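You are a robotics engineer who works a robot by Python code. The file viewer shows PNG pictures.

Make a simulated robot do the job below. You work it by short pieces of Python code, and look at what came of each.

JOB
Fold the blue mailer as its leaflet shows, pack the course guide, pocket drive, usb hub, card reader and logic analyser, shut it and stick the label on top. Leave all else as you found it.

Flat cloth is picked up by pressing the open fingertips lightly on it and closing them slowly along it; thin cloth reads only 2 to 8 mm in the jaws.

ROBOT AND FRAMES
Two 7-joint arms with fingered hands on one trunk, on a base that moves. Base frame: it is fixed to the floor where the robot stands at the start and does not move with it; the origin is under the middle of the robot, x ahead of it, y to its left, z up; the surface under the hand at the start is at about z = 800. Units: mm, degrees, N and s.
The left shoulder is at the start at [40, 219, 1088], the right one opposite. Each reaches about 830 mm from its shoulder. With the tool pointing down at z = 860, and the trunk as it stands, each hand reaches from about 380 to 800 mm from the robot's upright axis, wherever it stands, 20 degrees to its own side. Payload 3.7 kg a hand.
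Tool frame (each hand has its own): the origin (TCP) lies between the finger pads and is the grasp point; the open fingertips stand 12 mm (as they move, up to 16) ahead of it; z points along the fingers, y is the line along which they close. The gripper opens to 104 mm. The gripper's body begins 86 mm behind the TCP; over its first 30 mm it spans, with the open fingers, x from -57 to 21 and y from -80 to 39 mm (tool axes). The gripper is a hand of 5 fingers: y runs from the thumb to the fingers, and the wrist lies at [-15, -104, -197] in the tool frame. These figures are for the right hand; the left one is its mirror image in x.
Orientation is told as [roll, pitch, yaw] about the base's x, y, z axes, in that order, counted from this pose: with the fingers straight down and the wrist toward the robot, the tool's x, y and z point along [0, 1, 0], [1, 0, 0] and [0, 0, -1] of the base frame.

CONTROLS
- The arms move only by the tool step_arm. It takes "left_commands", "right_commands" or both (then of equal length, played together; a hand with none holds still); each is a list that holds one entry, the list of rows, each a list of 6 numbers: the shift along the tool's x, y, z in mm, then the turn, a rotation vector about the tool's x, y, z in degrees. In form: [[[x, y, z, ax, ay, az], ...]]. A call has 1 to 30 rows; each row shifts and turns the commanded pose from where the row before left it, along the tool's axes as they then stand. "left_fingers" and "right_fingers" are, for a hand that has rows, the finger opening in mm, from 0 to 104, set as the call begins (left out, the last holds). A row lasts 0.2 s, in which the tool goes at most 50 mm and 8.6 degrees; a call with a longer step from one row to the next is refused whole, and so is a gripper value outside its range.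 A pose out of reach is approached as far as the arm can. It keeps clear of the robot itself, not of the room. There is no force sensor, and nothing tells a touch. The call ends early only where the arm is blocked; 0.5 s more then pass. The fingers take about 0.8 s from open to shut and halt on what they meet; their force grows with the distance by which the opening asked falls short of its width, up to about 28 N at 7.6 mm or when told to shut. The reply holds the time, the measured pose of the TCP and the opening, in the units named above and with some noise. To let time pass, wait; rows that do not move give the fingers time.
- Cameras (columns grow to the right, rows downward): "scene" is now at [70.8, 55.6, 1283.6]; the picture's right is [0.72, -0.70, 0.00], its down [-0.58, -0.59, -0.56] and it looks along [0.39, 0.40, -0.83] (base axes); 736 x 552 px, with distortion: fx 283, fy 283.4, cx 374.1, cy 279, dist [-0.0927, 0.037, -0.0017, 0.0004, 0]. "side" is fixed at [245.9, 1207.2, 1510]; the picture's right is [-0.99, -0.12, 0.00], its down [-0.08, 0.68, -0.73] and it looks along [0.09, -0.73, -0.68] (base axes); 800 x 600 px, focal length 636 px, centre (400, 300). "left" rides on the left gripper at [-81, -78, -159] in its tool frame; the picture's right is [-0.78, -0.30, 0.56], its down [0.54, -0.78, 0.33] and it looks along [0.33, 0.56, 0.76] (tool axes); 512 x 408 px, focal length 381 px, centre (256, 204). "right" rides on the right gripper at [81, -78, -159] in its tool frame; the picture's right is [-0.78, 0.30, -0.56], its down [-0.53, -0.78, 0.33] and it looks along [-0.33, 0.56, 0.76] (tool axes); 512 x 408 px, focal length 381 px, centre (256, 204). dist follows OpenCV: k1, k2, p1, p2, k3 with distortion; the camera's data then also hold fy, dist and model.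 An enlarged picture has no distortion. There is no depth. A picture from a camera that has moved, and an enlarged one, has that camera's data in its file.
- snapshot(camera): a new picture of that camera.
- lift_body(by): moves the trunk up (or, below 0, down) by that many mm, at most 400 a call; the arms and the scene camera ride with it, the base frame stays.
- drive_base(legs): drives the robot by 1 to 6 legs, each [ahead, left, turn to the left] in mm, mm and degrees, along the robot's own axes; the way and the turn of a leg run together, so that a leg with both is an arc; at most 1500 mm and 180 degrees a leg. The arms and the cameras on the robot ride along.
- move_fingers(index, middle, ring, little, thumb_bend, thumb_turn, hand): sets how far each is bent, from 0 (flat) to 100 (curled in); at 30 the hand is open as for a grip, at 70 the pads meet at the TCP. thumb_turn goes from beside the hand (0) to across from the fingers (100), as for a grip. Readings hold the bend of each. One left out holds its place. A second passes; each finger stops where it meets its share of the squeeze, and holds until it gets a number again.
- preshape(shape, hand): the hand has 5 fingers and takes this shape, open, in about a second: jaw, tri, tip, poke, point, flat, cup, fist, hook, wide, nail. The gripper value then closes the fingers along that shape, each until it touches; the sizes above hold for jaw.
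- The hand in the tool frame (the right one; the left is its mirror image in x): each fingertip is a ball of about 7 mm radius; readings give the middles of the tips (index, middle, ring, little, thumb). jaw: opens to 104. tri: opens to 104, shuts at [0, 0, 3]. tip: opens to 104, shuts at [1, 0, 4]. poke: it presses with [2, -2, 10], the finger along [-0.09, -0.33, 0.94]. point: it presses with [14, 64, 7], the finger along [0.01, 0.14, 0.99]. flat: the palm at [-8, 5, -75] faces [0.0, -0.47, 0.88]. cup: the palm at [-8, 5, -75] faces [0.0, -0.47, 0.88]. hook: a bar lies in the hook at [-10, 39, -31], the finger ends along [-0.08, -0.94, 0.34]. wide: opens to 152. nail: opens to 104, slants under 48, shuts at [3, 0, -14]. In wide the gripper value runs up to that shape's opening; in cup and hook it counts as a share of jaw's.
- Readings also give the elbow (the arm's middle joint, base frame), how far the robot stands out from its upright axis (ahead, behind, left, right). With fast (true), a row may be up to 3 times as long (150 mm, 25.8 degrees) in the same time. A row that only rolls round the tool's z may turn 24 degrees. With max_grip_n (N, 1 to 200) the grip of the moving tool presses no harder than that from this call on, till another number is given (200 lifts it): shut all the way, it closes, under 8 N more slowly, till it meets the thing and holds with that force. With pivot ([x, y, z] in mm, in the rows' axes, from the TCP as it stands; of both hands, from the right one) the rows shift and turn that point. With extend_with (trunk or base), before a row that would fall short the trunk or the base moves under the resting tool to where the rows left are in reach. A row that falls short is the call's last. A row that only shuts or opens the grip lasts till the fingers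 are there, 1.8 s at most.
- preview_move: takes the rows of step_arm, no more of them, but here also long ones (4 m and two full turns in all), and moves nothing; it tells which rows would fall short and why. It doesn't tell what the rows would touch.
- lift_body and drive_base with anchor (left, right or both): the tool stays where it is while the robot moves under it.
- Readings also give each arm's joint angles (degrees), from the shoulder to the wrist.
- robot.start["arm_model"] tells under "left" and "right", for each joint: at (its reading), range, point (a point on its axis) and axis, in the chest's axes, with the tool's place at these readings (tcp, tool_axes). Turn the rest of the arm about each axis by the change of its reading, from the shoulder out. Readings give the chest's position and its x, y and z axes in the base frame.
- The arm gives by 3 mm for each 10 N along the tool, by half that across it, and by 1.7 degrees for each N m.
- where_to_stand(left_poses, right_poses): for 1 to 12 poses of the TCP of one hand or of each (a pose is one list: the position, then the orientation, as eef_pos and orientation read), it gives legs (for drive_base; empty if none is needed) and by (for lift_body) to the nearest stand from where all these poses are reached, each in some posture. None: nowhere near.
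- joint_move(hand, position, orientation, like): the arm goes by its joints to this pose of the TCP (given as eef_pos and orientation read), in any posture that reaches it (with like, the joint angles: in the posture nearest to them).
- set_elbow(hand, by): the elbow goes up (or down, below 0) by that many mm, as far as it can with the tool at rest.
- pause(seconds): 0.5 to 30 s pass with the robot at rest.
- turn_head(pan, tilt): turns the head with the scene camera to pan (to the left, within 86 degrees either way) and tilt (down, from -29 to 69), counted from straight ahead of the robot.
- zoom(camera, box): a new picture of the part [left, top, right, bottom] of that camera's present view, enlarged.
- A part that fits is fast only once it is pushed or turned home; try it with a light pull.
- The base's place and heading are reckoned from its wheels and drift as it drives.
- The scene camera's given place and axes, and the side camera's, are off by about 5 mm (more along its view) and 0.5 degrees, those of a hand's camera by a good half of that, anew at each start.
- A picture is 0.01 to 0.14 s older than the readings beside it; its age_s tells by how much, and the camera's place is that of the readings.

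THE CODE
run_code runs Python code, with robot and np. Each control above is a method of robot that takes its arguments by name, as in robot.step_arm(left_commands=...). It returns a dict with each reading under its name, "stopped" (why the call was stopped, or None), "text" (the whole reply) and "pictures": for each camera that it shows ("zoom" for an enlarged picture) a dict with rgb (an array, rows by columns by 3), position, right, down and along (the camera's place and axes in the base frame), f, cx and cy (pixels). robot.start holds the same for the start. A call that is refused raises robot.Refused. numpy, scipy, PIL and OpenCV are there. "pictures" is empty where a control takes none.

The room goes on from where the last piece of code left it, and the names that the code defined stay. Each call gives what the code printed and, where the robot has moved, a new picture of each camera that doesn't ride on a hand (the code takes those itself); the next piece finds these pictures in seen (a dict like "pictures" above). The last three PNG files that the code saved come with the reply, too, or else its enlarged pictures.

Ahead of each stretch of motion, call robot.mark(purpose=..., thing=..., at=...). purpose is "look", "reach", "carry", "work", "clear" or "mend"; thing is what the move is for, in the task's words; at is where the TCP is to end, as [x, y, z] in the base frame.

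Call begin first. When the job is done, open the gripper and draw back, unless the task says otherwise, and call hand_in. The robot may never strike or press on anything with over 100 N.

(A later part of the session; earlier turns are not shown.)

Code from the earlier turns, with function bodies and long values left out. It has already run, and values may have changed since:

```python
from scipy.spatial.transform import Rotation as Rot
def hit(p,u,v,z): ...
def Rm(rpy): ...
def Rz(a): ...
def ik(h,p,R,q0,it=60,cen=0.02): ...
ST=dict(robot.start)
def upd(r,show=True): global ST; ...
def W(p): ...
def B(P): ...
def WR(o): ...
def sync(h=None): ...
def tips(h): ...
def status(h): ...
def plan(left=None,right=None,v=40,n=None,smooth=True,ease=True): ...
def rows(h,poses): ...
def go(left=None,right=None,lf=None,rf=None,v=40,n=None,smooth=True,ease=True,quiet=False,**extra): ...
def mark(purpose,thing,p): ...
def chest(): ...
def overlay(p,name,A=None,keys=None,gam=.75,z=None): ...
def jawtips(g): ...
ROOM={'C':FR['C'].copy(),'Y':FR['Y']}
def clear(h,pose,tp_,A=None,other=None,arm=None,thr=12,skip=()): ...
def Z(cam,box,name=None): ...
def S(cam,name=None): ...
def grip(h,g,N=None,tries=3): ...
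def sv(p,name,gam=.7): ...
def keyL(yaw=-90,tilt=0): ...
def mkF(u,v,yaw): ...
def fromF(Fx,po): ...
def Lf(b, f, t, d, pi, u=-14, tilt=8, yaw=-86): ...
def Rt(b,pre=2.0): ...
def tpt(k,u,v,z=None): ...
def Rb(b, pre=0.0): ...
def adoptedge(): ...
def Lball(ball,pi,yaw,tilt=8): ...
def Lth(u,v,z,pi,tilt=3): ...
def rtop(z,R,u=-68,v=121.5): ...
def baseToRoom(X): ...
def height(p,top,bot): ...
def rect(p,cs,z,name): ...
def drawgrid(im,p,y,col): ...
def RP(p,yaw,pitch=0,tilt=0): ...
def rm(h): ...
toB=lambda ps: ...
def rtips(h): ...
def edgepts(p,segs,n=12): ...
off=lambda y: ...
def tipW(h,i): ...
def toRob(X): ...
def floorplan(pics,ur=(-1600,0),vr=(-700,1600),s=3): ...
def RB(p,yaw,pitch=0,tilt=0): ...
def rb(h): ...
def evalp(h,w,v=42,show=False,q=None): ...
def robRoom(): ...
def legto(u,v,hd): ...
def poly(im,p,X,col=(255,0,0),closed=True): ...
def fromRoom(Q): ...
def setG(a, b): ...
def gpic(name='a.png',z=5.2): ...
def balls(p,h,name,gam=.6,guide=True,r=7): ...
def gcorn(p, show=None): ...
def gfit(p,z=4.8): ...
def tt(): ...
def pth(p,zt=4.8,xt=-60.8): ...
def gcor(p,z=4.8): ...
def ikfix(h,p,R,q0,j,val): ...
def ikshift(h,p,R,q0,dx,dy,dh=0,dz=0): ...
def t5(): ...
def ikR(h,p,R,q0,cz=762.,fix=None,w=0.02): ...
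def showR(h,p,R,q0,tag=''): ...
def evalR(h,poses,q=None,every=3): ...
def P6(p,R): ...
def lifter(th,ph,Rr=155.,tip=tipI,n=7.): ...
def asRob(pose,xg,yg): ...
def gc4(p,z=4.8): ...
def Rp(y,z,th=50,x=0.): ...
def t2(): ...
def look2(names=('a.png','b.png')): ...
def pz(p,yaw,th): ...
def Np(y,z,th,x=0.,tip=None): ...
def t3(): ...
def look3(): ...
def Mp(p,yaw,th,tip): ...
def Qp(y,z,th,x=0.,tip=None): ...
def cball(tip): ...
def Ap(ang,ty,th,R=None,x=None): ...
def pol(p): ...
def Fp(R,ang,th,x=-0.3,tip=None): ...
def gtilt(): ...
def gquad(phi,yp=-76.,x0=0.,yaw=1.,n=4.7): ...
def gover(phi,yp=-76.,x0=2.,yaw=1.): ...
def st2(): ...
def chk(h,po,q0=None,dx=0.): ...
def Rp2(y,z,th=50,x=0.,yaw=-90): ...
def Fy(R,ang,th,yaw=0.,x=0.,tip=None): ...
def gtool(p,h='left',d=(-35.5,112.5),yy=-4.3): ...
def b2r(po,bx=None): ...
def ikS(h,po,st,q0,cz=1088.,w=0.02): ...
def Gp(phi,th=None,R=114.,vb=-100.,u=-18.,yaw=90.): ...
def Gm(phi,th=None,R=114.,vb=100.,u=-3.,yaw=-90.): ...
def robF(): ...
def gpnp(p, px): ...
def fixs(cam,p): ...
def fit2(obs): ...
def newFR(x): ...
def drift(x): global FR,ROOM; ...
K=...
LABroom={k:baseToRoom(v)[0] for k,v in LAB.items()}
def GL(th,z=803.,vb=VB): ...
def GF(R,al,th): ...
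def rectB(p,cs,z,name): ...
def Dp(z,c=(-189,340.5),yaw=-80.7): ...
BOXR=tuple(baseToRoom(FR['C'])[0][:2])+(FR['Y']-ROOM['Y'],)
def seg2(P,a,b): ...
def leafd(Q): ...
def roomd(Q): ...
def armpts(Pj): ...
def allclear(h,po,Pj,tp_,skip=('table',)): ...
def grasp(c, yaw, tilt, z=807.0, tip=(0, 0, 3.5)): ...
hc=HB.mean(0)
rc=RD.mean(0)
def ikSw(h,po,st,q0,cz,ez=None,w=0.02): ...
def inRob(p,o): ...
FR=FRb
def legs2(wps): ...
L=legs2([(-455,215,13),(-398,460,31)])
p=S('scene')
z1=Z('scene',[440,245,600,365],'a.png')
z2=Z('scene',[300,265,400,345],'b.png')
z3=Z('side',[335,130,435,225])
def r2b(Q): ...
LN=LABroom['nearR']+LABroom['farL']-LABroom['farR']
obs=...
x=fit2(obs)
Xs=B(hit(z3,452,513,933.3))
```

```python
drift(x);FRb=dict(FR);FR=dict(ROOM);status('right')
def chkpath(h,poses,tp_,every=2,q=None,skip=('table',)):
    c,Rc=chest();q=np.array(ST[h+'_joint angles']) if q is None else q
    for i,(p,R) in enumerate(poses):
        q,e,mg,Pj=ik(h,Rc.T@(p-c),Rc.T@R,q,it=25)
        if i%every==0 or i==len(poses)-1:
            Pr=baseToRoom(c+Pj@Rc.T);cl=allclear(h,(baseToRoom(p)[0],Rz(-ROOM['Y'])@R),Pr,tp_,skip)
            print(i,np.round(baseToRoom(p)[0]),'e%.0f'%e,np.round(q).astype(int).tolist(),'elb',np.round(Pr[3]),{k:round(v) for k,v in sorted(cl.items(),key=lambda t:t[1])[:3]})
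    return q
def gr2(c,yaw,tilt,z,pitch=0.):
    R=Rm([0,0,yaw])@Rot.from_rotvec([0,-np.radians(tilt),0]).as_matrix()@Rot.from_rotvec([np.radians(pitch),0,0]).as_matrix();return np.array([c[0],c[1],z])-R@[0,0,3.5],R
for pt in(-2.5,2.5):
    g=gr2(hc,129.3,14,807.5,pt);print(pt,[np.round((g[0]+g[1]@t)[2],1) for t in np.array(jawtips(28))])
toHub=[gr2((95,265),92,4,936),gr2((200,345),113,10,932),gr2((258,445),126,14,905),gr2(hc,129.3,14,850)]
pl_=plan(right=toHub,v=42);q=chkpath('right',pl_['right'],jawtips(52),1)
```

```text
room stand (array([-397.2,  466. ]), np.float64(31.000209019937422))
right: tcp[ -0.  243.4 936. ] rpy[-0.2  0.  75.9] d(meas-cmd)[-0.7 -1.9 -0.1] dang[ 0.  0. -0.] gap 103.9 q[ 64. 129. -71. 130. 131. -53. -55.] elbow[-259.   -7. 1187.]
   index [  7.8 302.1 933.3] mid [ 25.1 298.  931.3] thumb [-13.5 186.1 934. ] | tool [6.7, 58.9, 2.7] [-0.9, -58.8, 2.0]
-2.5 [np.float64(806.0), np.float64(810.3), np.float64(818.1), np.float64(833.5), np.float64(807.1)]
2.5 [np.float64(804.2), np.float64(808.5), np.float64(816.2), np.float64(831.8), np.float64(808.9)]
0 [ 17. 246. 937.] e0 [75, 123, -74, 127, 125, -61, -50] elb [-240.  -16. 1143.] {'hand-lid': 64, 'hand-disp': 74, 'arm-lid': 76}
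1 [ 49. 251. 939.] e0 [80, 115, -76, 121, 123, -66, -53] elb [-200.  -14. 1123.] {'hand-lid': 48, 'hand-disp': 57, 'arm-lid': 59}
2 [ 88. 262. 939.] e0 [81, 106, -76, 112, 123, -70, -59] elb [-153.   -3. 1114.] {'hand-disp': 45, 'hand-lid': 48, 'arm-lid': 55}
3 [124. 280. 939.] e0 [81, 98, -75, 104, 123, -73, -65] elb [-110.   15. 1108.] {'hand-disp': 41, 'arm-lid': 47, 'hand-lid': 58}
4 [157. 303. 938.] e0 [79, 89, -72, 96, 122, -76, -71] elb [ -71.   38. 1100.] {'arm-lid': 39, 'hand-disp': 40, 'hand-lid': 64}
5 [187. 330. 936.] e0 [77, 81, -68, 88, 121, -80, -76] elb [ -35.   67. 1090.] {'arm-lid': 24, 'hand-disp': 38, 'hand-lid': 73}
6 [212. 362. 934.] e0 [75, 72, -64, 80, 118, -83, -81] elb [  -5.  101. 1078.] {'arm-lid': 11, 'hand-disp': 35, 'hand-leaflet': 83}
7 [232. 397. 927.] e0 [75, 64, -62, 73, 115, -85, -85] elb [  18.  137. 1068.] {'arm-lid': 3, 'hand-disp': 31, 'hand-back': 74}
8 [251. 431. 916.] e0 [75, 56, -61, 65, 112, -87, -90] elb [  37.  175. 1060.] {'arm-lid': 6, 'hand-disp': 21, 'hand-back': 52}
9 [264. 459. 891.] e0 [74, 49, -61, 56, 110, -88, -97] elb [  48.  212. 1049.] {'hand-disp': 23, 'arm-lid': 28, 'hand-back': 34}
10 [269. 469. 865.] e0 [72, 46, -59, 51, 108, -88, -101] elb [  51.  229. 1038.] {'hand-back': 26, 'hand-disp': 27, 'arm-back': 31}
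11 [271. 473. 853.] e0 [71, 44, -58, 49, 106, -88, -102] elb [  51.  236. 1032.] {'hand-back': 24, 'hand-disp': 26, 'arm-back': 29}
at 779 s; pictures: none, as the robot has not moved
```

```python
toHub=[gr2((100,285),92,4,938),gr2((200,368),112,10,934),gr2((256,450),126,14,905,-1),gr2(hc,129.3,14,848,-2.5)]
mark('reach','usb hub',gr2(hc,129.3,14,808.3)[0])
go(right=toHub,rf=50,v=38)
pr=S('right');sv(pr,'a.png');zs=Z('side',[165,290,305,395]);balls(zs,'right','b.png',guide=False);print(ST['right_fingertips'])
```

```text
right: tcp[272.6 470.3 851.3] rpy[-13.8  -2.6 129.9] d(meas-cmd)[ 1.7 -2.3 -0.1] dang[-0.   0.3  0. ] gap 50.0 q[  70.   44.  -55.   45.  107.  -90. -105.] elbow[  51.  240. 1030.]
   index [247.9 492.2 847.2] mid [260.8 501.9 850.8] thumb [294.3 445.5 847.5] | tool [6.1, 32.4, 4.2] [-0.2, -33.1, 2.4]
[[6.1, 32.4, 4.2], [-10.4, 31.8, 4.6], [-26.8, 32.6, -0.3], [-41.8, 34.8, -11.8], [-0.2, -33.1, 2.4]]
at 783 s; pictures: scene, side, a.png, b.png
```

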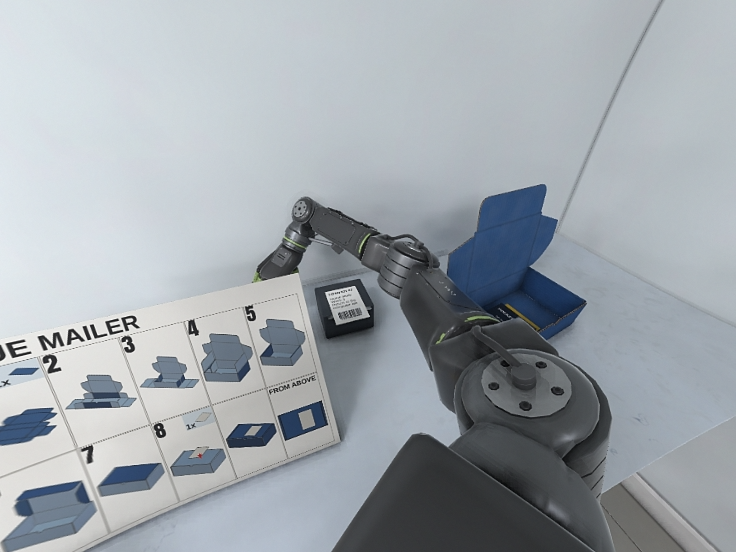

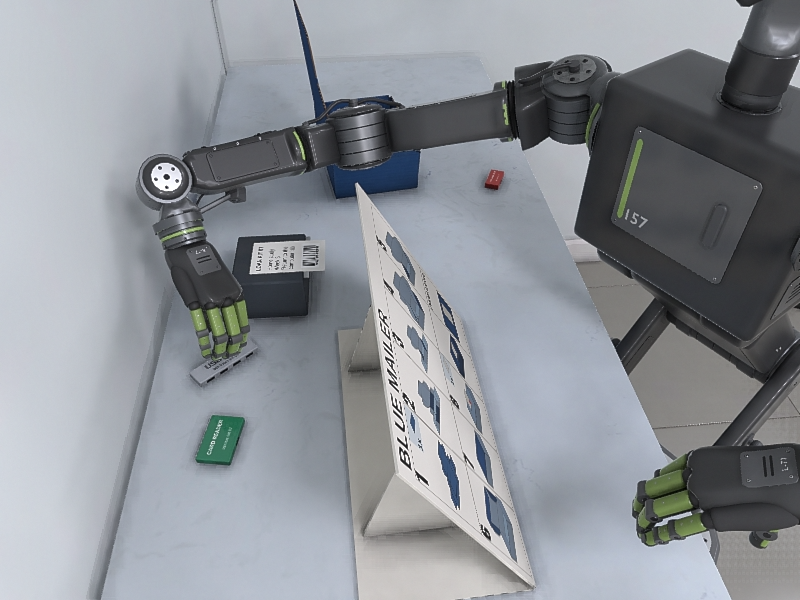

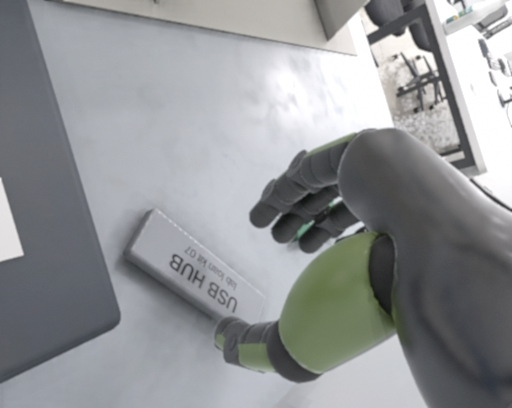

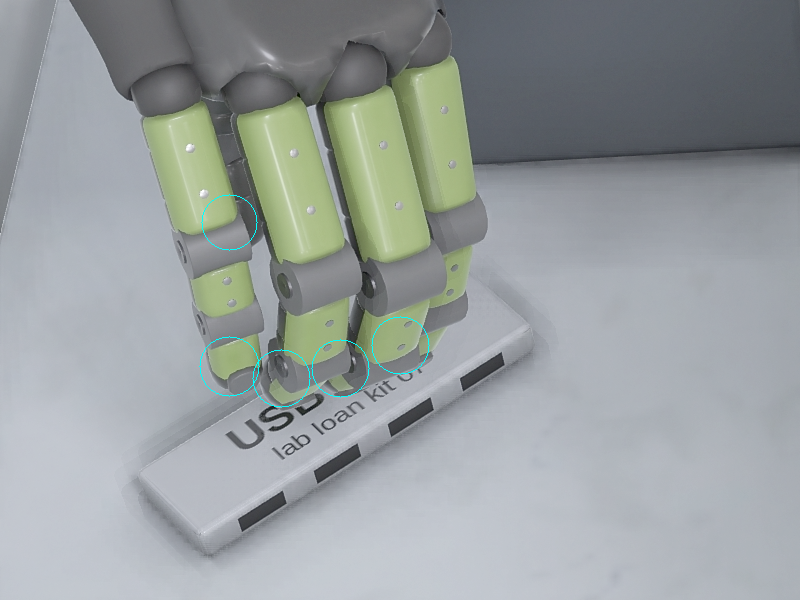

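```python
a=B(hit(pr,155,208,809.5));b=B(hit(pr,126,251,809.5));c_=B(hit(pr,266,298,809.5));print(a,b,c_,np.linalg.norm(a-b),np.linalg.norm(a-c_),np.degrees(np.arctan2(*(c_-a)[[1,0]])))
cc=(b+c_)/2;print(cc,hc)
HC=(cc+hc)/2
go(right=[gr2(HC,129.3,14,808.5,-2.5)],n=5);print(tips('right'))
pr=S('right');sv(pr,'a.png');zs=Z('side',[165,300,285,390]);balls(zs,'right','b.png',guide=False)
```

```text
[226.9 451.  809.5] [243.9 426.6 809.5] [304.8 513.8 809.5] 29.68450422555494 99.99572968803191 38.87221063875815
[274.4 470.2 809.5] [271.5 473.2 809.5]
right: tcp[272.  469.7 813.1] rpy[-14.1  -2.6 129.9] d(meas-cmd)[-0.4 -1.3  1.2] dang[ 0.2  0.  -0. ] gap 50.0 q[  67.   42.  -55.   43.  106.  -88. -109.] elbow[  50.  249. 1015.]
   index [247.3 491.6 809. ] mid [260.1 501.3 812.6] thumb [293.7 444.9 809.3] | tool [6.1, 32.4, 4.2] [-0.2, -33.1, 2.4]
[[247.3 491.6 809. ]
 [260.1 501.3 812.6]
 [271.2 511.1 821.4]
 [279.2 519.8 836.3]
 [293.7 444.9 809.3]]
at 784 s; pictures: scene, side, a.png, b.png
```

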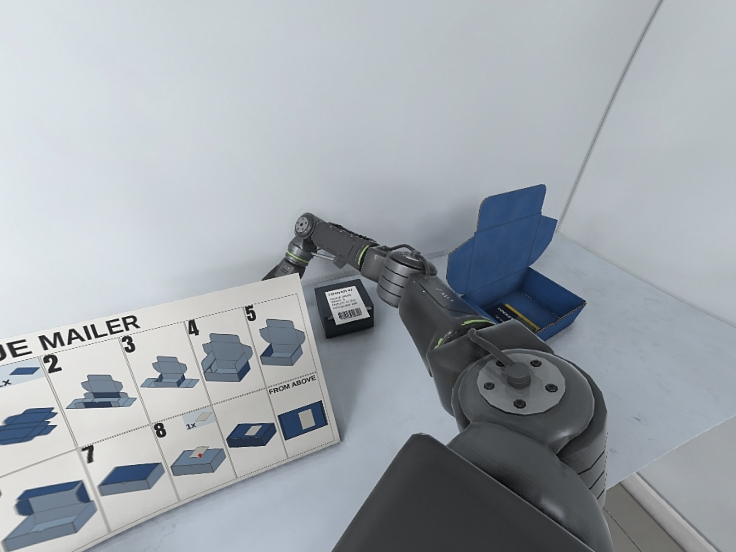

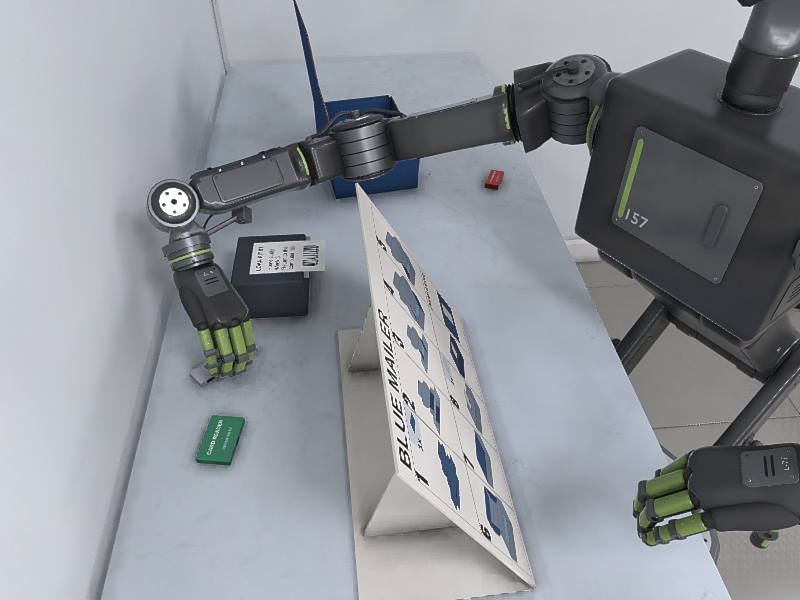

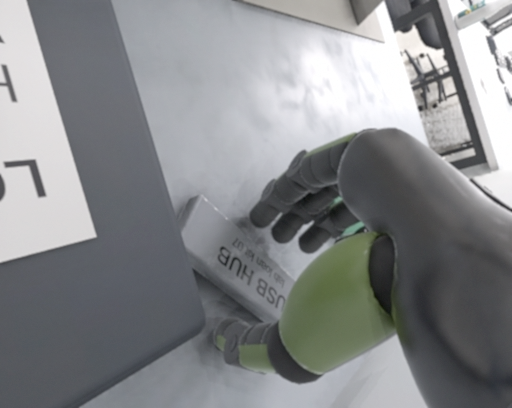

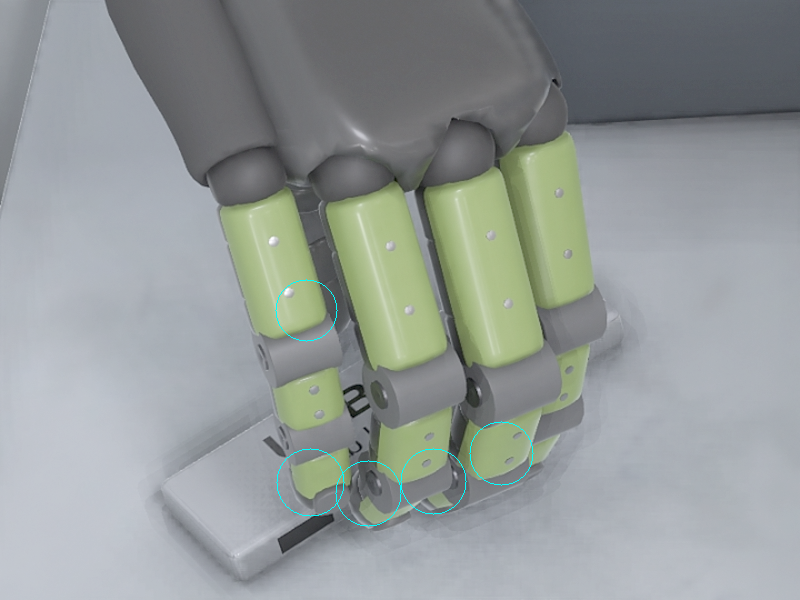

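```python
go(right=[gr2(HC,129.3,14,807.2,-2.5)],n=2,quiet=True)
r=grip('right',0,N=12);status('right');print(tips('right'))
if ST['right_finger_gap']>31:
    r=upd(robot.pause(seconds=0.6));print(ST['right_finger_gap'],tips('right'))
pr=S('right');sv(pr,'a.png');zs=Z('side',[165,300,285,390],'b.png')
```

```text
right gap 22.8 t 787.0 [[6.5, 14.7, 4.2], [-10.3, 15.0, 3.5], [-27.2, 9.9, 0.6], [-43.1, 12.1, -11.7], [-0.4, -24.5, 2.6]]
right: tcp[273.2 469.5 814.7] rpy[-14.2  -2.5 129.9] d(meas-cmd)[ 0.8 -1.5  4.1] dang[ 0.2 -0.1 -0. ] gap 22.8 q[  67.   42.  -55.   42.  106.  -88. -109.] elbow[  51.  249. 1016.]
   index [259.5 477.6 809.7] mid [271.8 488.  814.5] thumb [289.6 451.5 811.2] | tool [6.5, 14.7, 4.2] [-0.4, -24.5, 2.6]
[[259.5 477.6 809.7]
 [271.8 488.  814.5]
 [287.3 493.9 821.2]
 [295.9 503.  837.1]
 [289.6 451.5 811.2]]
at 787 s; pictures: scene, side, a.png, b.png
```

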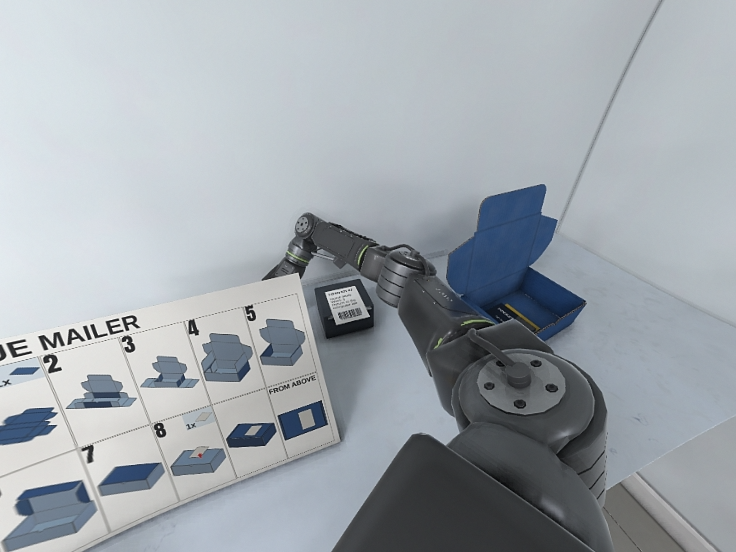

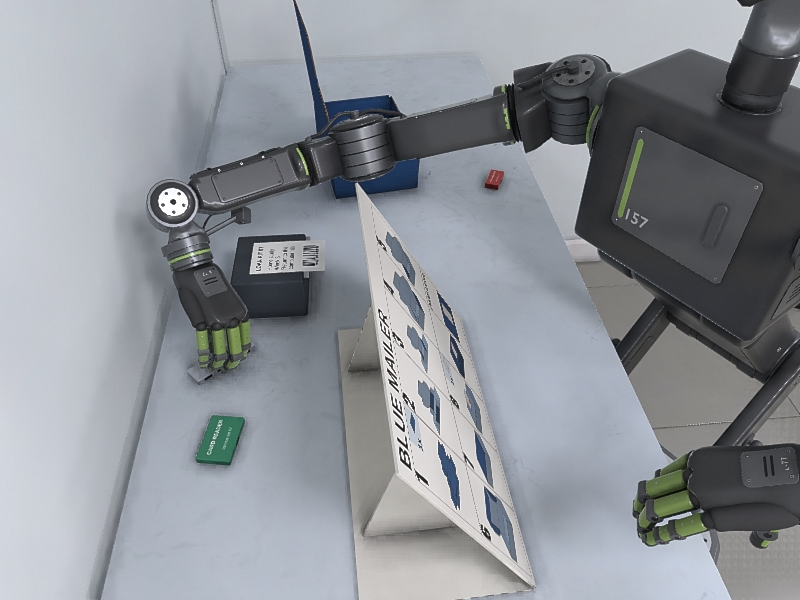

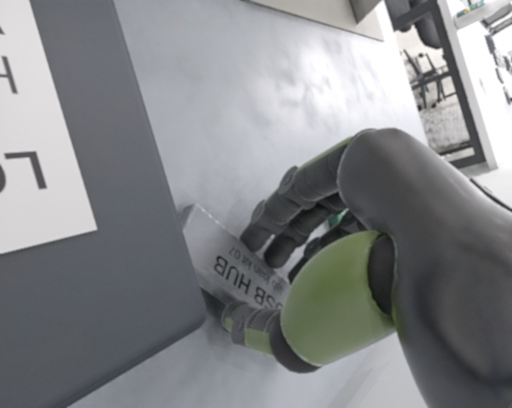

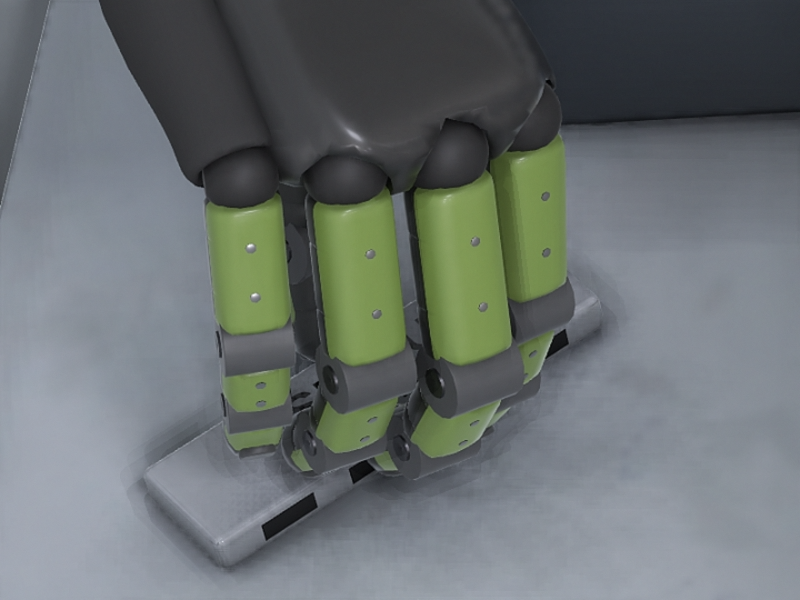

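```python
mark('carry','usb hub',[40,-40,830])
go(right=[gr2(HC,129.3,14,826,-2.5)],n=4);print(ST['right_fingertips'])
pr=S('right');sv(pr,'a.png');zs=Z('side',[165,300,285,390],'b.png')
```

```text
right: tcp[272.3 468.5 827.5] rpy[-13.9  -2.5 129.9] d(meas-cmd)[-0.1 -2.6 -1.9] dang[-0.   0.1 -0. ] gap 20.7 q[  68.   43.  -54.   45.  106.  -89. -107.] elbow[  47.  243. 1021.]
   index [257.7 477.5 822.1] mid [272.1 486.5 828.2] thumb [288.7 450.5 824. ] | tool [6.7, 16.0, 4.6] [-0.4, -24.5, 2.6]
[[6.7, 16.0, 4.6], [-11.1, 13.9, 2.6], [-27.2, 9.9, 0.6], [-43.1, 12.1, -11.7], [-0.4, -24.5, 2.6]]
at 788 s; pictures: scene, side, a.png, b.png
```

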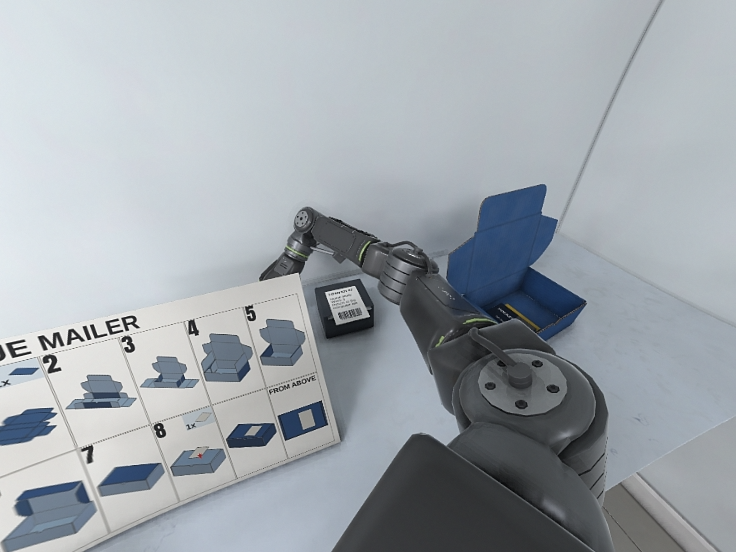

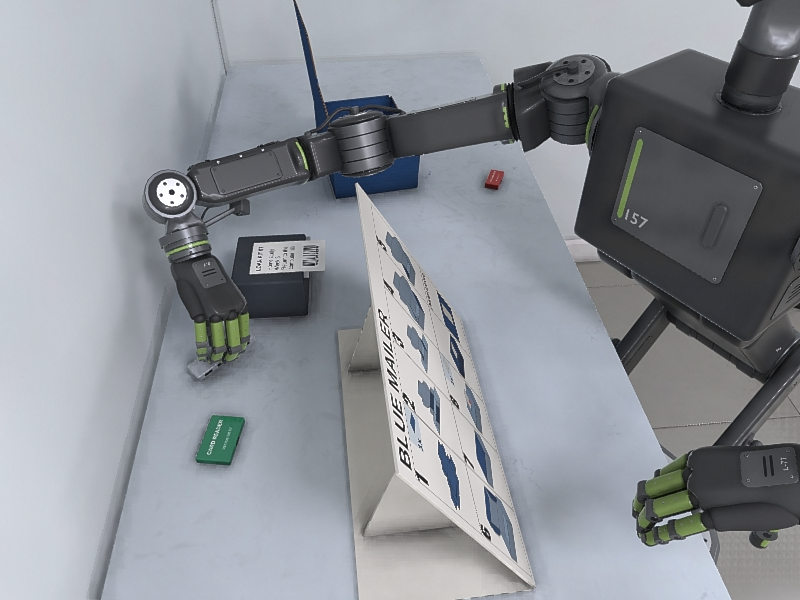

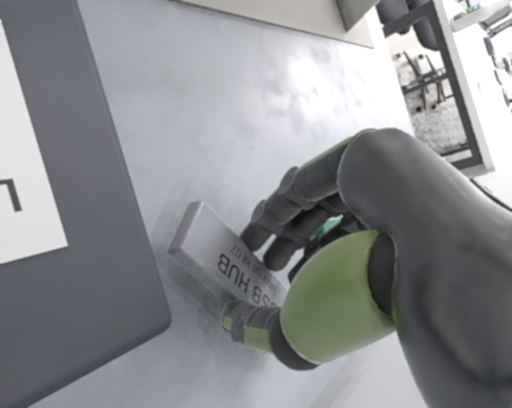

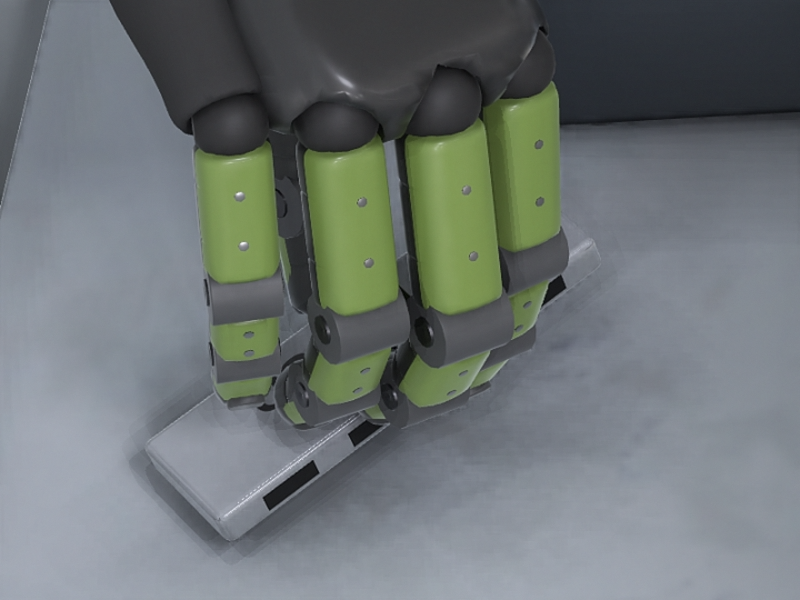

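```python
zz=Z('right',[160,190,330,350]);balls(zz,'right','a.png',guide=False)
def inbox(po): return b2r(po)
HP=gr2((-2,32),-52,14,828.5,-2.5)
FR=FRb;print(clear('right',HP,jawtips(42),thr=16));FR=dict(ROOM)
def upz(po,dz): return po[0]+[0,0,dz],po[1]
toBox=[gr2((266,462),128,14,895,-2.5),gr2((215,385),112,14,928,-2.5),gr2((105,290),75,14,932,-2.5),gr2((15,150),15,14,932,-2.5),upz(inbox(gr2((-8,60),-42,14,828,-2.5)),96),upz(inbox(HP),55),inbox(HP)]
pl_=plan(right=toBox,v=42);print(len(pl_['right']));q=chkpath('right',pl_['right'],jawtips(28),2)
pv=robot.preview_move(right_commands=[rows('right',pl_['right'][:30])]);print(pv['text'][:600])
```

```text
{}
28
0 [272. 471. 846.] e0 [69, 44, -54, 47, 106, -89, -104] elb [  53.  239. 1023.] {'hand-back': 17, 'arm-back': 22, 'hand-disp': 25}
2 [258. 450. 910.] e0 [71, 52, -54, 61, 109, -89, -91] elb [  45.  195. 1044.] {'arm-lid': 15, 'hand-disp': 32, 'hand-back': 40}
4 [214. 384. 931.] e0 [62, 71, -48, 85, 114, -79, -76] elb [  -6.  100. 1056.] {'arm-lid': 0, 'hand-disp': 34, 'hand-leaflet': 85}
6 [166. 341. 934.] e0 [50, 91, -46, 105, 118, -61, -63] elb [ -74.   34. 1105.] {'hand-disp': 36, 'arm-lid': 44, 'hand-leaflet': 63}
8 [120. 306. 935.] e0 [57, 108, -59, 121, 116, -46, -49] elb [-146.    4. 1153.] {'hand-disp': 38, 'hand-lid': 62, 'arm-lid': 67}
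10 [ 88. 270. 935.] e0 [65, 119, -68, 131, 105, -40, -31] elb [-209.   -9. 1166.] {'hand-disp': 43, 'hand-lid': 71, 'arm-lid': 77}
12 [ 60. 237. 935.] e0 [71, 129, -74, 139, 91, -41, -11] elb [-264.  -12. 1164.] {'hand-disp': 55, 'hand-lid': 70, 'arm-lid': 107}
14 [ 37. 204. 935.] e13 [80, 136, -79, 143, 80, -48, 6] elb [-310.  -10. 1141.] {'hand-lid': 56, 'hand-disp': 82, 'arm-lid': 132}
16 [ 19. 168. 935.] e35 [89, 142, -82, 143, 72, -59, 17] elb [-344.   -4. 1108.] {'hand-lid': 27, 'hand-boxwalls': 102, 'hand-disp': 113}
18 [ 10. 124. 935.] e28 [93, 145, -83, 143, 66, -67, 26] elb [-361.    2. 1088.] {'hand-lid': 25, 'hand-boxwalls': 67, 'hand-disp': 153}
20 [  9.  71. 934.] e0 [93, 146, -84, 142, 61, -72, 35] elb [-364.    3. 1090.] {'hand-lid': 35, 'hand-boxwalls': 43, 'arm-lid': 154}
22 [ 14.  18. 931.] e0 [88, 144, -84, 135, 56, -74, 47] elb [-354.   -0. 1112.] {'hand-lid': 38, 'hand-boxwalls': 40, 'arm-lid': 136}
24 [ 24. -30. 912.] e0 [79, 139, -87, 126, 52, -73, 62] elb [-324.   -6. 1145.] {'hand-lid': 34, 'hand-boxwalls': 52, 'arm-lid': 101}
26 [ 28. -40. 844.] e0 [66, 132, -97, 122, 43, -62, 83] elb [-277.   -7. 1178.] {'hand-lid': 16, 'hand-boxwalls': 33, 'arm-lid': 76}
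27 [ 28. -40. 832.] e0 [60, 130, -97, 122, 41, -59, 89] elb [-260.   -5. 1192.] {'hand-lid': 16, 'hand-boxwalls': 33, 'arm-lid': 76}
right hand would fall short: row 16, 18 (row 16: joint 4 at its end (1 is at the shoulder); short by 9.0 mm and 4.0 degrees; another posture of the arm reaches the last pose; with extend_with the robot looks for a place from which the rows are in reach)
right fingertips at the last pose, as now bent (base frame): [[474.0, 59.0, 826.0], [463.0, 46.0, 831.0], [452.0, 35.0, 838.0], [447.0, 24.0, 854.0], [436.0, 73.0, 827.0]]
at 788 s; pictures: scene, side, a.png
```

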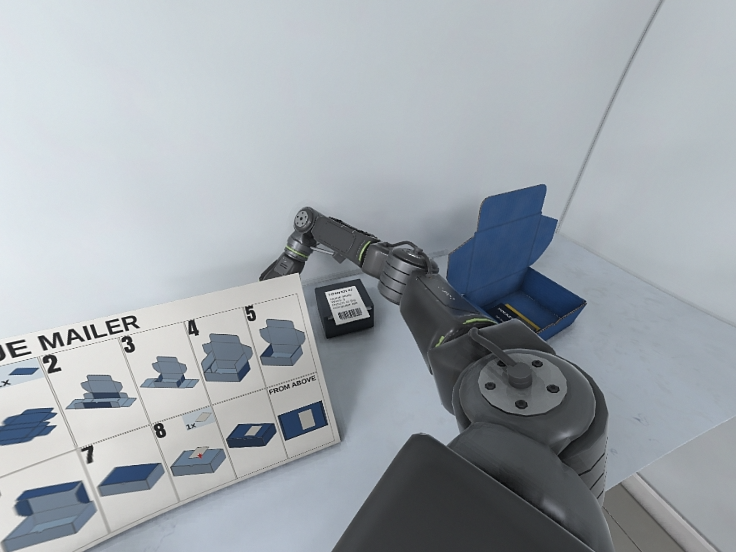

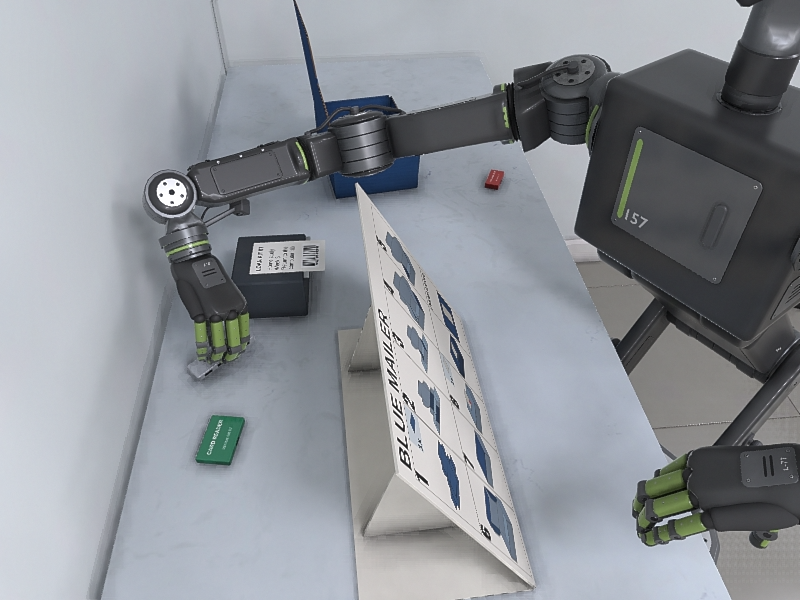

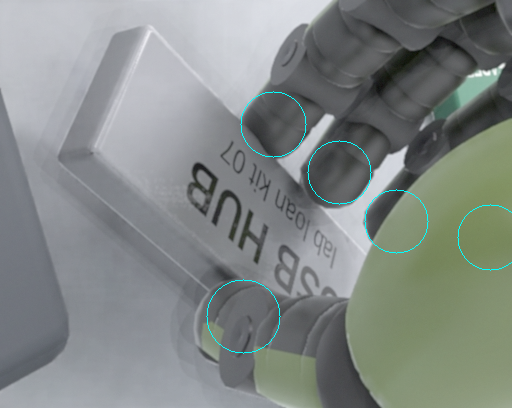

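```python
HP=gr2((-2,44),90,14,829,-2.5)
FR=FRb;print(clear('right',HP,jawtips(42),thr=20));FR=dict(ROOM)
toBox=[gr2((266,464),128,14,895,-2.5),gr2((205,398),116,14,930,-2.5),gr2((90,315),102,14,935,-2.5),gr2((12,180),98,14,935,-2.5),upz(inbox(gr2((-6,75),90,14,829,-2.5)),98),upz(inbox(HP),55),inbox(HP)]
pl_=plan(right=toBox,v=42);print(len(pl_['right']));q=chkpath('right',pl_['right'],jawtips(28),2)
for po in pl_['right']:
    p,R=baseToRoom(po[0])[0],Rz(-ROOM['Y'])@po[1];E=np.array([p+R@[x,-5,10+x*.25] for x in(-52,52)]);D=roomd(E);k=min(D,key=lambda k:D[k].min());print(k,round(D[k].min()),end='; ')
pv=robot.preview_move(right_commands=[rows('right',pl_['right'][:30])]);print(pv['text'][:400])
```

```text
{'floor:indextip': 18, 'floor:thumbtip': 18}
20
0 [272. 471. 846.] e0 [69, 44, -54, 47, 106, -89, -104] elb [  53.  239. 1023.] {'hand-back': 17, 'arm-back': 22, 'hand-disp': 25}
2 [255. 452. 912.] e0 [71, 52, -54, 62, 109, -89, -91] elb [  45.  194. 1045.] {'arm-lid': 14, 'hand-disp': 35, 'hand-back': 42}
4 [200. 394. 934.] e0 [62, 71, -49, 87, 114, -80, -77] elb [  -5.  101. 1057.] {'arm-lid': 3, 'hand-disp': 37, 'hand-leaflet': 70}
6 [130. 349. 938.] e0 [51, 93, -47, 108, 124, -64, -72] elb [ -81.   31. 1111.] {'hand-leaflet': 36, 'hand-disp': 40, 'arm-lid': 51}
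8 [ 70. 291. 938.] e0 [68, 111, -68, 121, 129, -58, -75] elb [-171.   -5. 1143.] {'hand-lid': 52, 'hand-disp': 55, 'arm-lid': 57}
10 [ 26. 220. 938.] e0 [90, 125, -84, 123, 128, -71, -80] elb [-253.  -18. 1103.] {'hand-lid': 48, 'arm-lid': 63, 'hand-disp': 84}
12 [  6. 140. 938.] e0 [98, 133, -86, 114, 128, -85, -89] elb [-296.  -14. 1074.] {'hand-lid': 47, 'hand-boxwalls': 73, 'arm-lid': 74}
14 [  9.  57. 935.] e0 [96, 132, -86, 97, 129, -95, -103] elb [-293.  -15. 1080.] {'hand-lid': 41, 'hand-boxwalls': 43, 'arm-lid': 82}
16 [ 22. -19. 913.] e0 [95, 127, -89, 76, 128, -100, -117] elb [-262.  -18. 1086.] {'hand-lid': 38, 'hand-boxwalls': 43, 'arm-lid': 79}
18 [ 25. -29. 845.] e0 [103, 126, -102, 72, 124, -96, -125] elb [-253.  -15. 1057.] {'hand-boxwalls': 24, 'hand-lid': 38, 'arm-lid': 65}
19 [ 25. -29. 832.] e0 [105, 126, -104, 71, 122, -96, -125] elb [-252.  -14. 1050.] {'hand-boxwalls': 24, 'hand-lid': 39, 'arm-lid': 65}
table 11; disp 43; disp 29; disp 7; disp 13; disp 15; disp 31; disp 62; disp 68; disp 70; disp 89; lid 65; lid 35; lid 33; boxwalls 18; boxwalls 32; boxwalls 31; lid 31; table 10; table 0; every row is in reach
right fingertips at the last pose, as now bent (base frame): [[441.0, 86.0, 827.0], [457.0, 90.0, 832.0], [473.0, 92.0, 839.0], [484.0, 97.0, 854.0], [462.0, 51.0, 828.0]]
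at 788 s; pictures: scene, side
```

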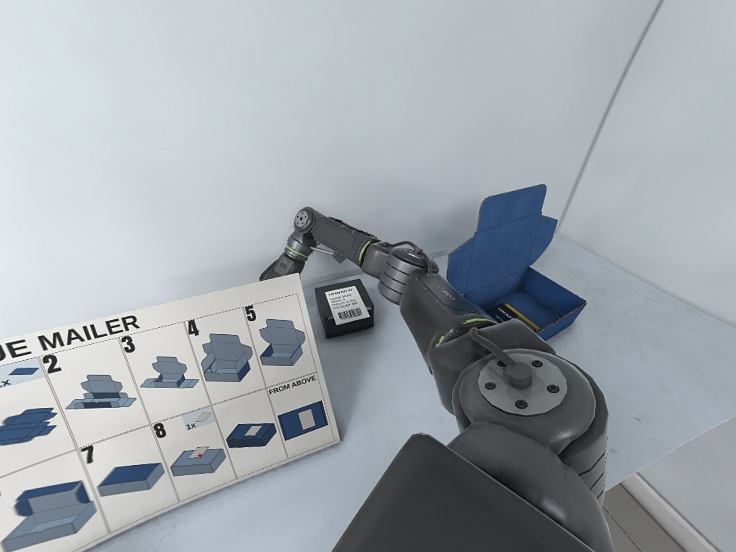

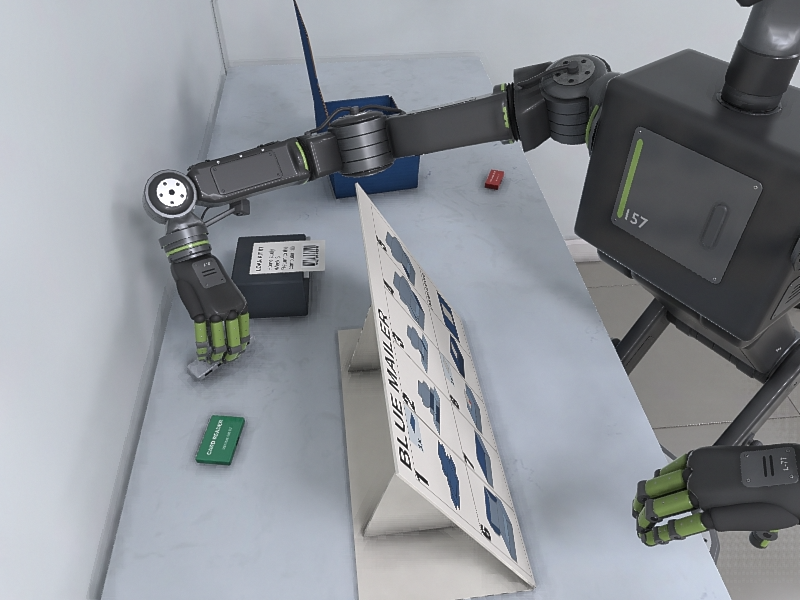

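```python
toBox=[gr2((267,466),128,14,903,-2.5),gr2((205,398),116,14,940,-2.5),gr2((90,315),102,14,945,-2.5),gr2((12,180),98,14,940,-2.5),upz(inbox(gr2((-6,75),90,14,829,-2.5)),100),upz(inbox(HP),55),upz(inbox(HP),16)]
mark('carry','usb hub',inbox(HP)[0])
go(right=toBox,v=38);print(ST['right_fingertips'])
FR=dict(FRb);status('right')
pr=S('right');overlay(pr,'a.png');z1=Z('scene',[440,255,600,375],'b.png');zs=Z('side',[300,70,440,200],'c.png')
```

```text
right: tcp[ 24.1 -31.5 848.3] rpy[-13.9  -2.4  98.8] d(meas-cmd)[-1.3 -2.6 -0.1] dang[-0.   0.1  0.2] gap 19.5 q[  80.  122. -102.   70.  142.  -87. -134.] elbow[-242.  -15. 1123.]
   index [ 16.3 -16.2 842.9] mid [ 34.  -16.2 847.7] thumb [ 28.9 -55.4 844.8] | tool [6.7, 16.0, 4.6] [-0.4, -24.5, 2.6]
[[6.7, 16.0, 4.6], [-11.5, 13.5, 4.0], [-27.2, 9.9, 0.6], [-43.1, 12.1, -11.7], [-0.4, -24.5, 2.6]]
right: tcp[ -4.5  41.4 848.3] rpy[-13.9  -2.4  90.8] d(meas-cmd)[-1.6 -2.4 -0.1] dang[-0.   0.1  0.2] gap 19.5 q[  80.  122. -102.   70.  142.  -87. -134.] elbow[-266.   95. 1123.]
   index [-10.1  57.6 842.9] mid [  7.5  55.1 847.7] thumb [ -3.1  17.1 844.8] | tool [6.7, 16.0, 4.6] [-0.4, -24.5, 2.6]
at 794 s; pictures: scene, side, a.png, b.png, c.png
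```

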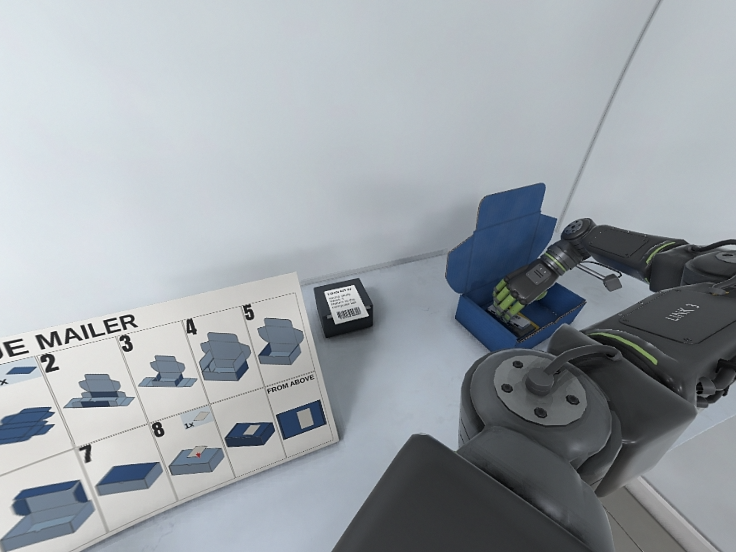

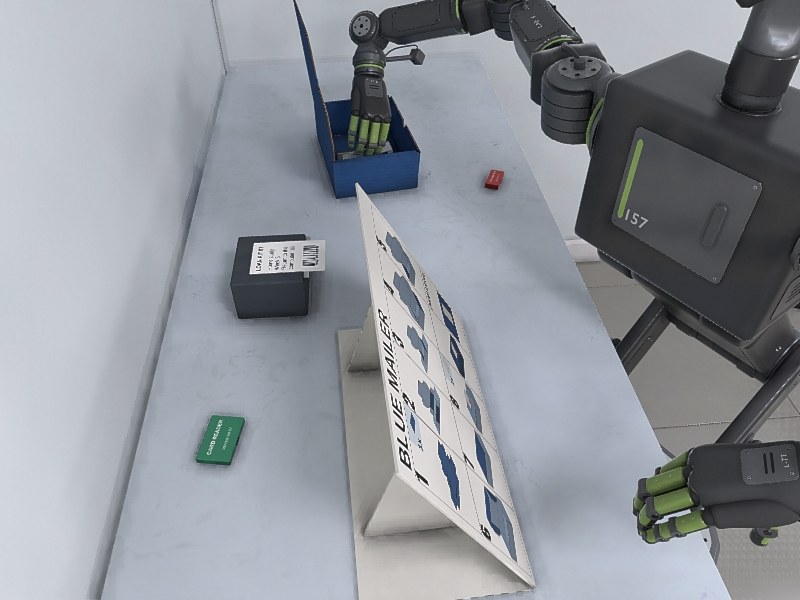

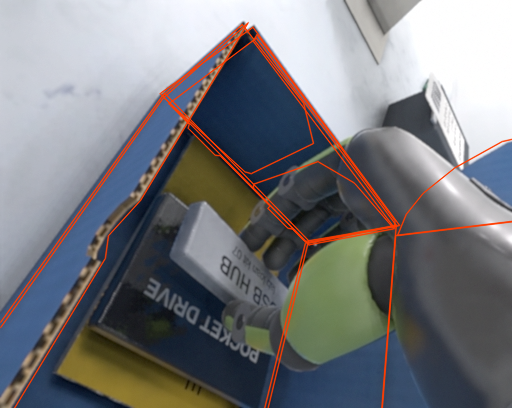

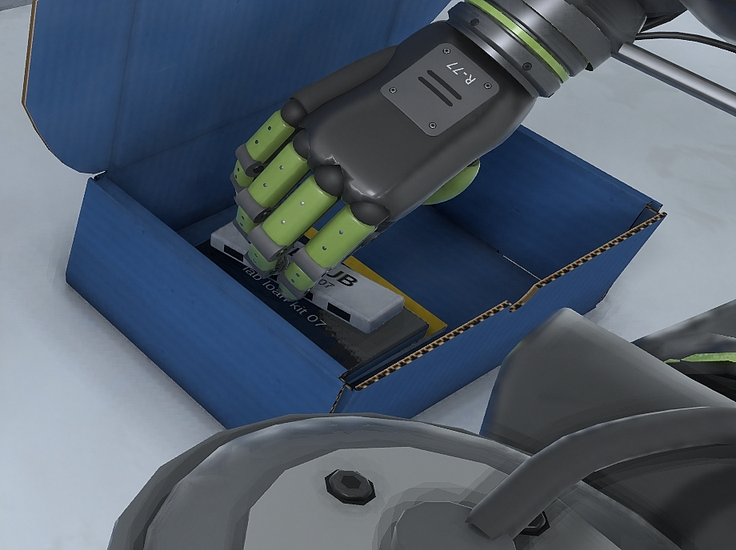

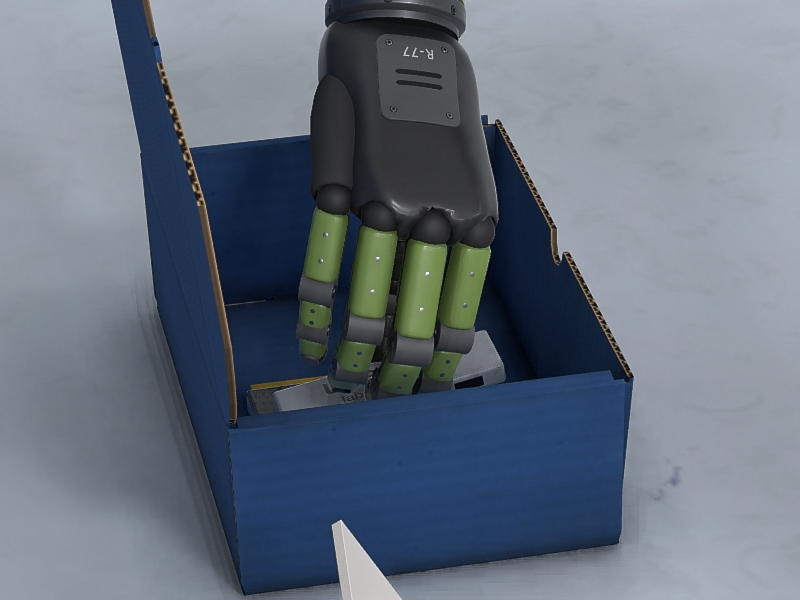

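```python
HP=gr2((0,49),90,14,830,-2.5)
go(right=[HP],n=4)
mark('clear','usb hub',HP[0]+[0,0,90])
grip('right',44)
FR=dict(ROOM)
RCn=rc[:2]
def grR(z,c=None,yaw=78.7):
    R=Rm([0,0,yaw]);c=RCn if c is None else c;return np.array([c[0],c[1],z])-R@[-3.,0,0],R
toRd=[upz(inbox(HP),50),upz(inbox(gr2((-4,72),90,12,829,-2)),98),gr2((14,180),95,8,935),gr2((100,300),92,4,940),gr2((215,400),86,0,940),gr2((262,540),80,0,915),grR(850)]
pl_=plan(right=toRd,v=42);print(len(pl_['right']));q=chkpath('right',pl_['right'],jawtips(86),1)
q=chkpath('right',[(W(grR(811)[0]),WR(grR(811)[1]))],jawtips(86),1,q=q)
z1=Z('scene',[440,255,600,375],'b.png')
```

```text
right: tcp[ -2.5  48.4 834.3] rpy[-14.2  -2.5  91. ] d(meas-cmd)[-1.7 -0.5  0.9] dang[ 0.1 -0.2  0.4] gap 19.6 q[  81.  122. -104.   71.  142.  -85. -134.] elbow[-266.   93. 1114.]
   index [ -8.3  63.4 829.5] mid [  9.   62.4 835.3] thumb [ -1.1  24.  830.8] | tool [6.7, 14.9, 3.9] [-0.4, -24.5, 2.6]
right gap 44.6 t 796.0 [[6.0, 28.6, 3.4], [-11.3, 28.8, 4.2], [-26.8, 28.6, 0.2], [-41.4, 31.1, -12.0], [0.2, -32.0, 3.6]]
22
0 [ 27. -24. 850.] e0 [97, 125, -101, 73, 128, -93, -125] elb [-255.  -20. 1074.] {'hand-boxwalls': 6, 'hand-lid': 36, 'arm-lid': 63}
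1 [ 27. -24. 883.] e0 [97, 125, -94, 74, 126, -98, -120] elb [-257.  -20. 1075.] {'hand-boxwalls': 12, 'hand-lid': 36, 'arm-lid': 68}
2 [ 22. -11. 922.] e0 [93, 126, -87, 79, 128, -100, -114] elb [-263.  -21. 1091.] {'hand-boxwalls': 30, 'hand-lid': 37, 'arm-lid': 73}
3 [ 15.  27. 934.] e0 [92, 129, -85, 89, 129, -97, -105] elb [-278.  -20. 1094.] {'hand-lid': 38, 'hand-boxwalls': 46, 'arm-lid': 73}
4 [ 10.  68. 935.] e0 [92, 131, -84, 99, 129, -92, -97] elb [-287.  -19. 1092.] {'hand-lid': 36, 'hand-boxwalls': 49, 'arm-lid': 71}
5 [  8. 110. 937.] e0 [93, 131, -84, 108, 128, -88, -89] elb [-288.  -19. 1089.] {'hand-lid': 37, 'hand-boxwalls': 44, 'arm-lid': 66}
6 [  9. 151. 938.] e0 [94, 129, -84, 115, 127, -84, -81] elb [-278.  -20. 1088.] {'hand-lid': 36, 'arm-lid': 58, 'hand-boxwalls': 62}
7 [ 17. 192. 939.] e0 [93, 125, -84, 120, 125, -79, -72] elb [-254.  -21. 1090.] {'hand-lid': 40, 'arm-lid': 55, 'hand-disp': 89}
8 [ 37. 228. 941.] e0 [92, 118, -83, 120, 123, -75, -64] elb [-216.  -19. 1095.] {'hand-lid': 43, 'arm-lid': 57, 'hand-disp': 72}
9 [ 64. 261. 943.] e0 [90, 110, -81, 118, 122, -72, -59] elb [-173.  -11. 1101.] {'hand-lid': 52, 'hand-disp': 58, 'arm-lid': 59}
10 [ 92. 291. 943.] e0 [87, 102, -79, 114, 120, -70, -54] elb [-130.    4. 1104.] {'hand-disp': 49, 'arm-lid': 60, 'hand-lid': 65}
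11 [122. 320. 943.] e0 [84, 94, -76, 108, 118, -70, -50] elb [ -91.   23. 1102.] {'hand-disp': 46, 'hand-leaflet': 46, 'arm-lid': 54}
12 [156. 344. 943.] e0 [81, 86, -73, 101, 116, -71, -47] elb [ -56.   47. 1097.] {'arm-lid': 42, 'hand-disp': 46, 'hand-leaflet': 54}
13 [190. 368. 943.] e0 [79, 78, -69, 92, 113, -73, -45] elb [ -24.   77. 1089.] {'arm-lid': 25, 'hand-disp': 47, 'hand-leaflet': 82}
14 [215. 401. 943.] e0 [78, 70, -66, 85, 109, -74, -42] elb [   4.  110. 1080.] {'arm-lid': 12, 'hand-disp': 47, 'hand-leaflet': 99}
15 [231. 439. 941.] e0 [78, 63, -65, 81, 105, -74, -39] elb [  23.  141. 1073.] {'arm-lid': 5, 'hand-disp': 45, 'hand-leaflet': 75}
16 [244. 478. 935.] e0 [78, 56, -64, 76, 101, -73, -36] elb [  39.  175. 1067.] {'arm-lid': 7, 'hand-disp': 50, 'hand-leaflet': 63}
17 [256. 517. 926.] e0 [78, 50, -64, 71, 97, -72, -33] elb [  51.  210. 1061.] {'arm-lid': 28, 'hand-leaflet': 67, 'hand-back': 72}
18 [265. 555. 911.] e0 [77, 43, -64, 65, 93, -70, -32] elb [  58.  245. 1054.] {'arm-lid': 57, 'hand-back': 63, 'arm-leaflet': 69}
19 [265. 585. 883.] e0 [75, 38, -63, 62, 90, -67, -32] elb [  58.  270. 1040.] {'arm-leaflet': 44, 'hand-back': 63, 'hand-leaflet': 64}
20 [262. 603. 860.] e0 [73, 35, -63, 60, 87, -65, -31] elb [  57.  285. 1027.] {'arm-leaflet': 28, 'hand-leaflet': 57, 'hand-back': 66}
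21 [260. 610. 850.] e0 [71, 34, -62, 59, 86, -64, -31] elb [  55.  291. 1020.] {'arm-leaflet': 21, 'hand-leaflet': 53, 'hand-back': 67}
0 [260. 610. 811.] e0 [67, 33, -60, 57, 84, -61, -34] elb [  50.  295. 1001.] {'arm-leaflet': 14, 'hand-leaflet': 45, 'arm-disp': 62}
at 796 s; pictures: scene, side, b.png
```

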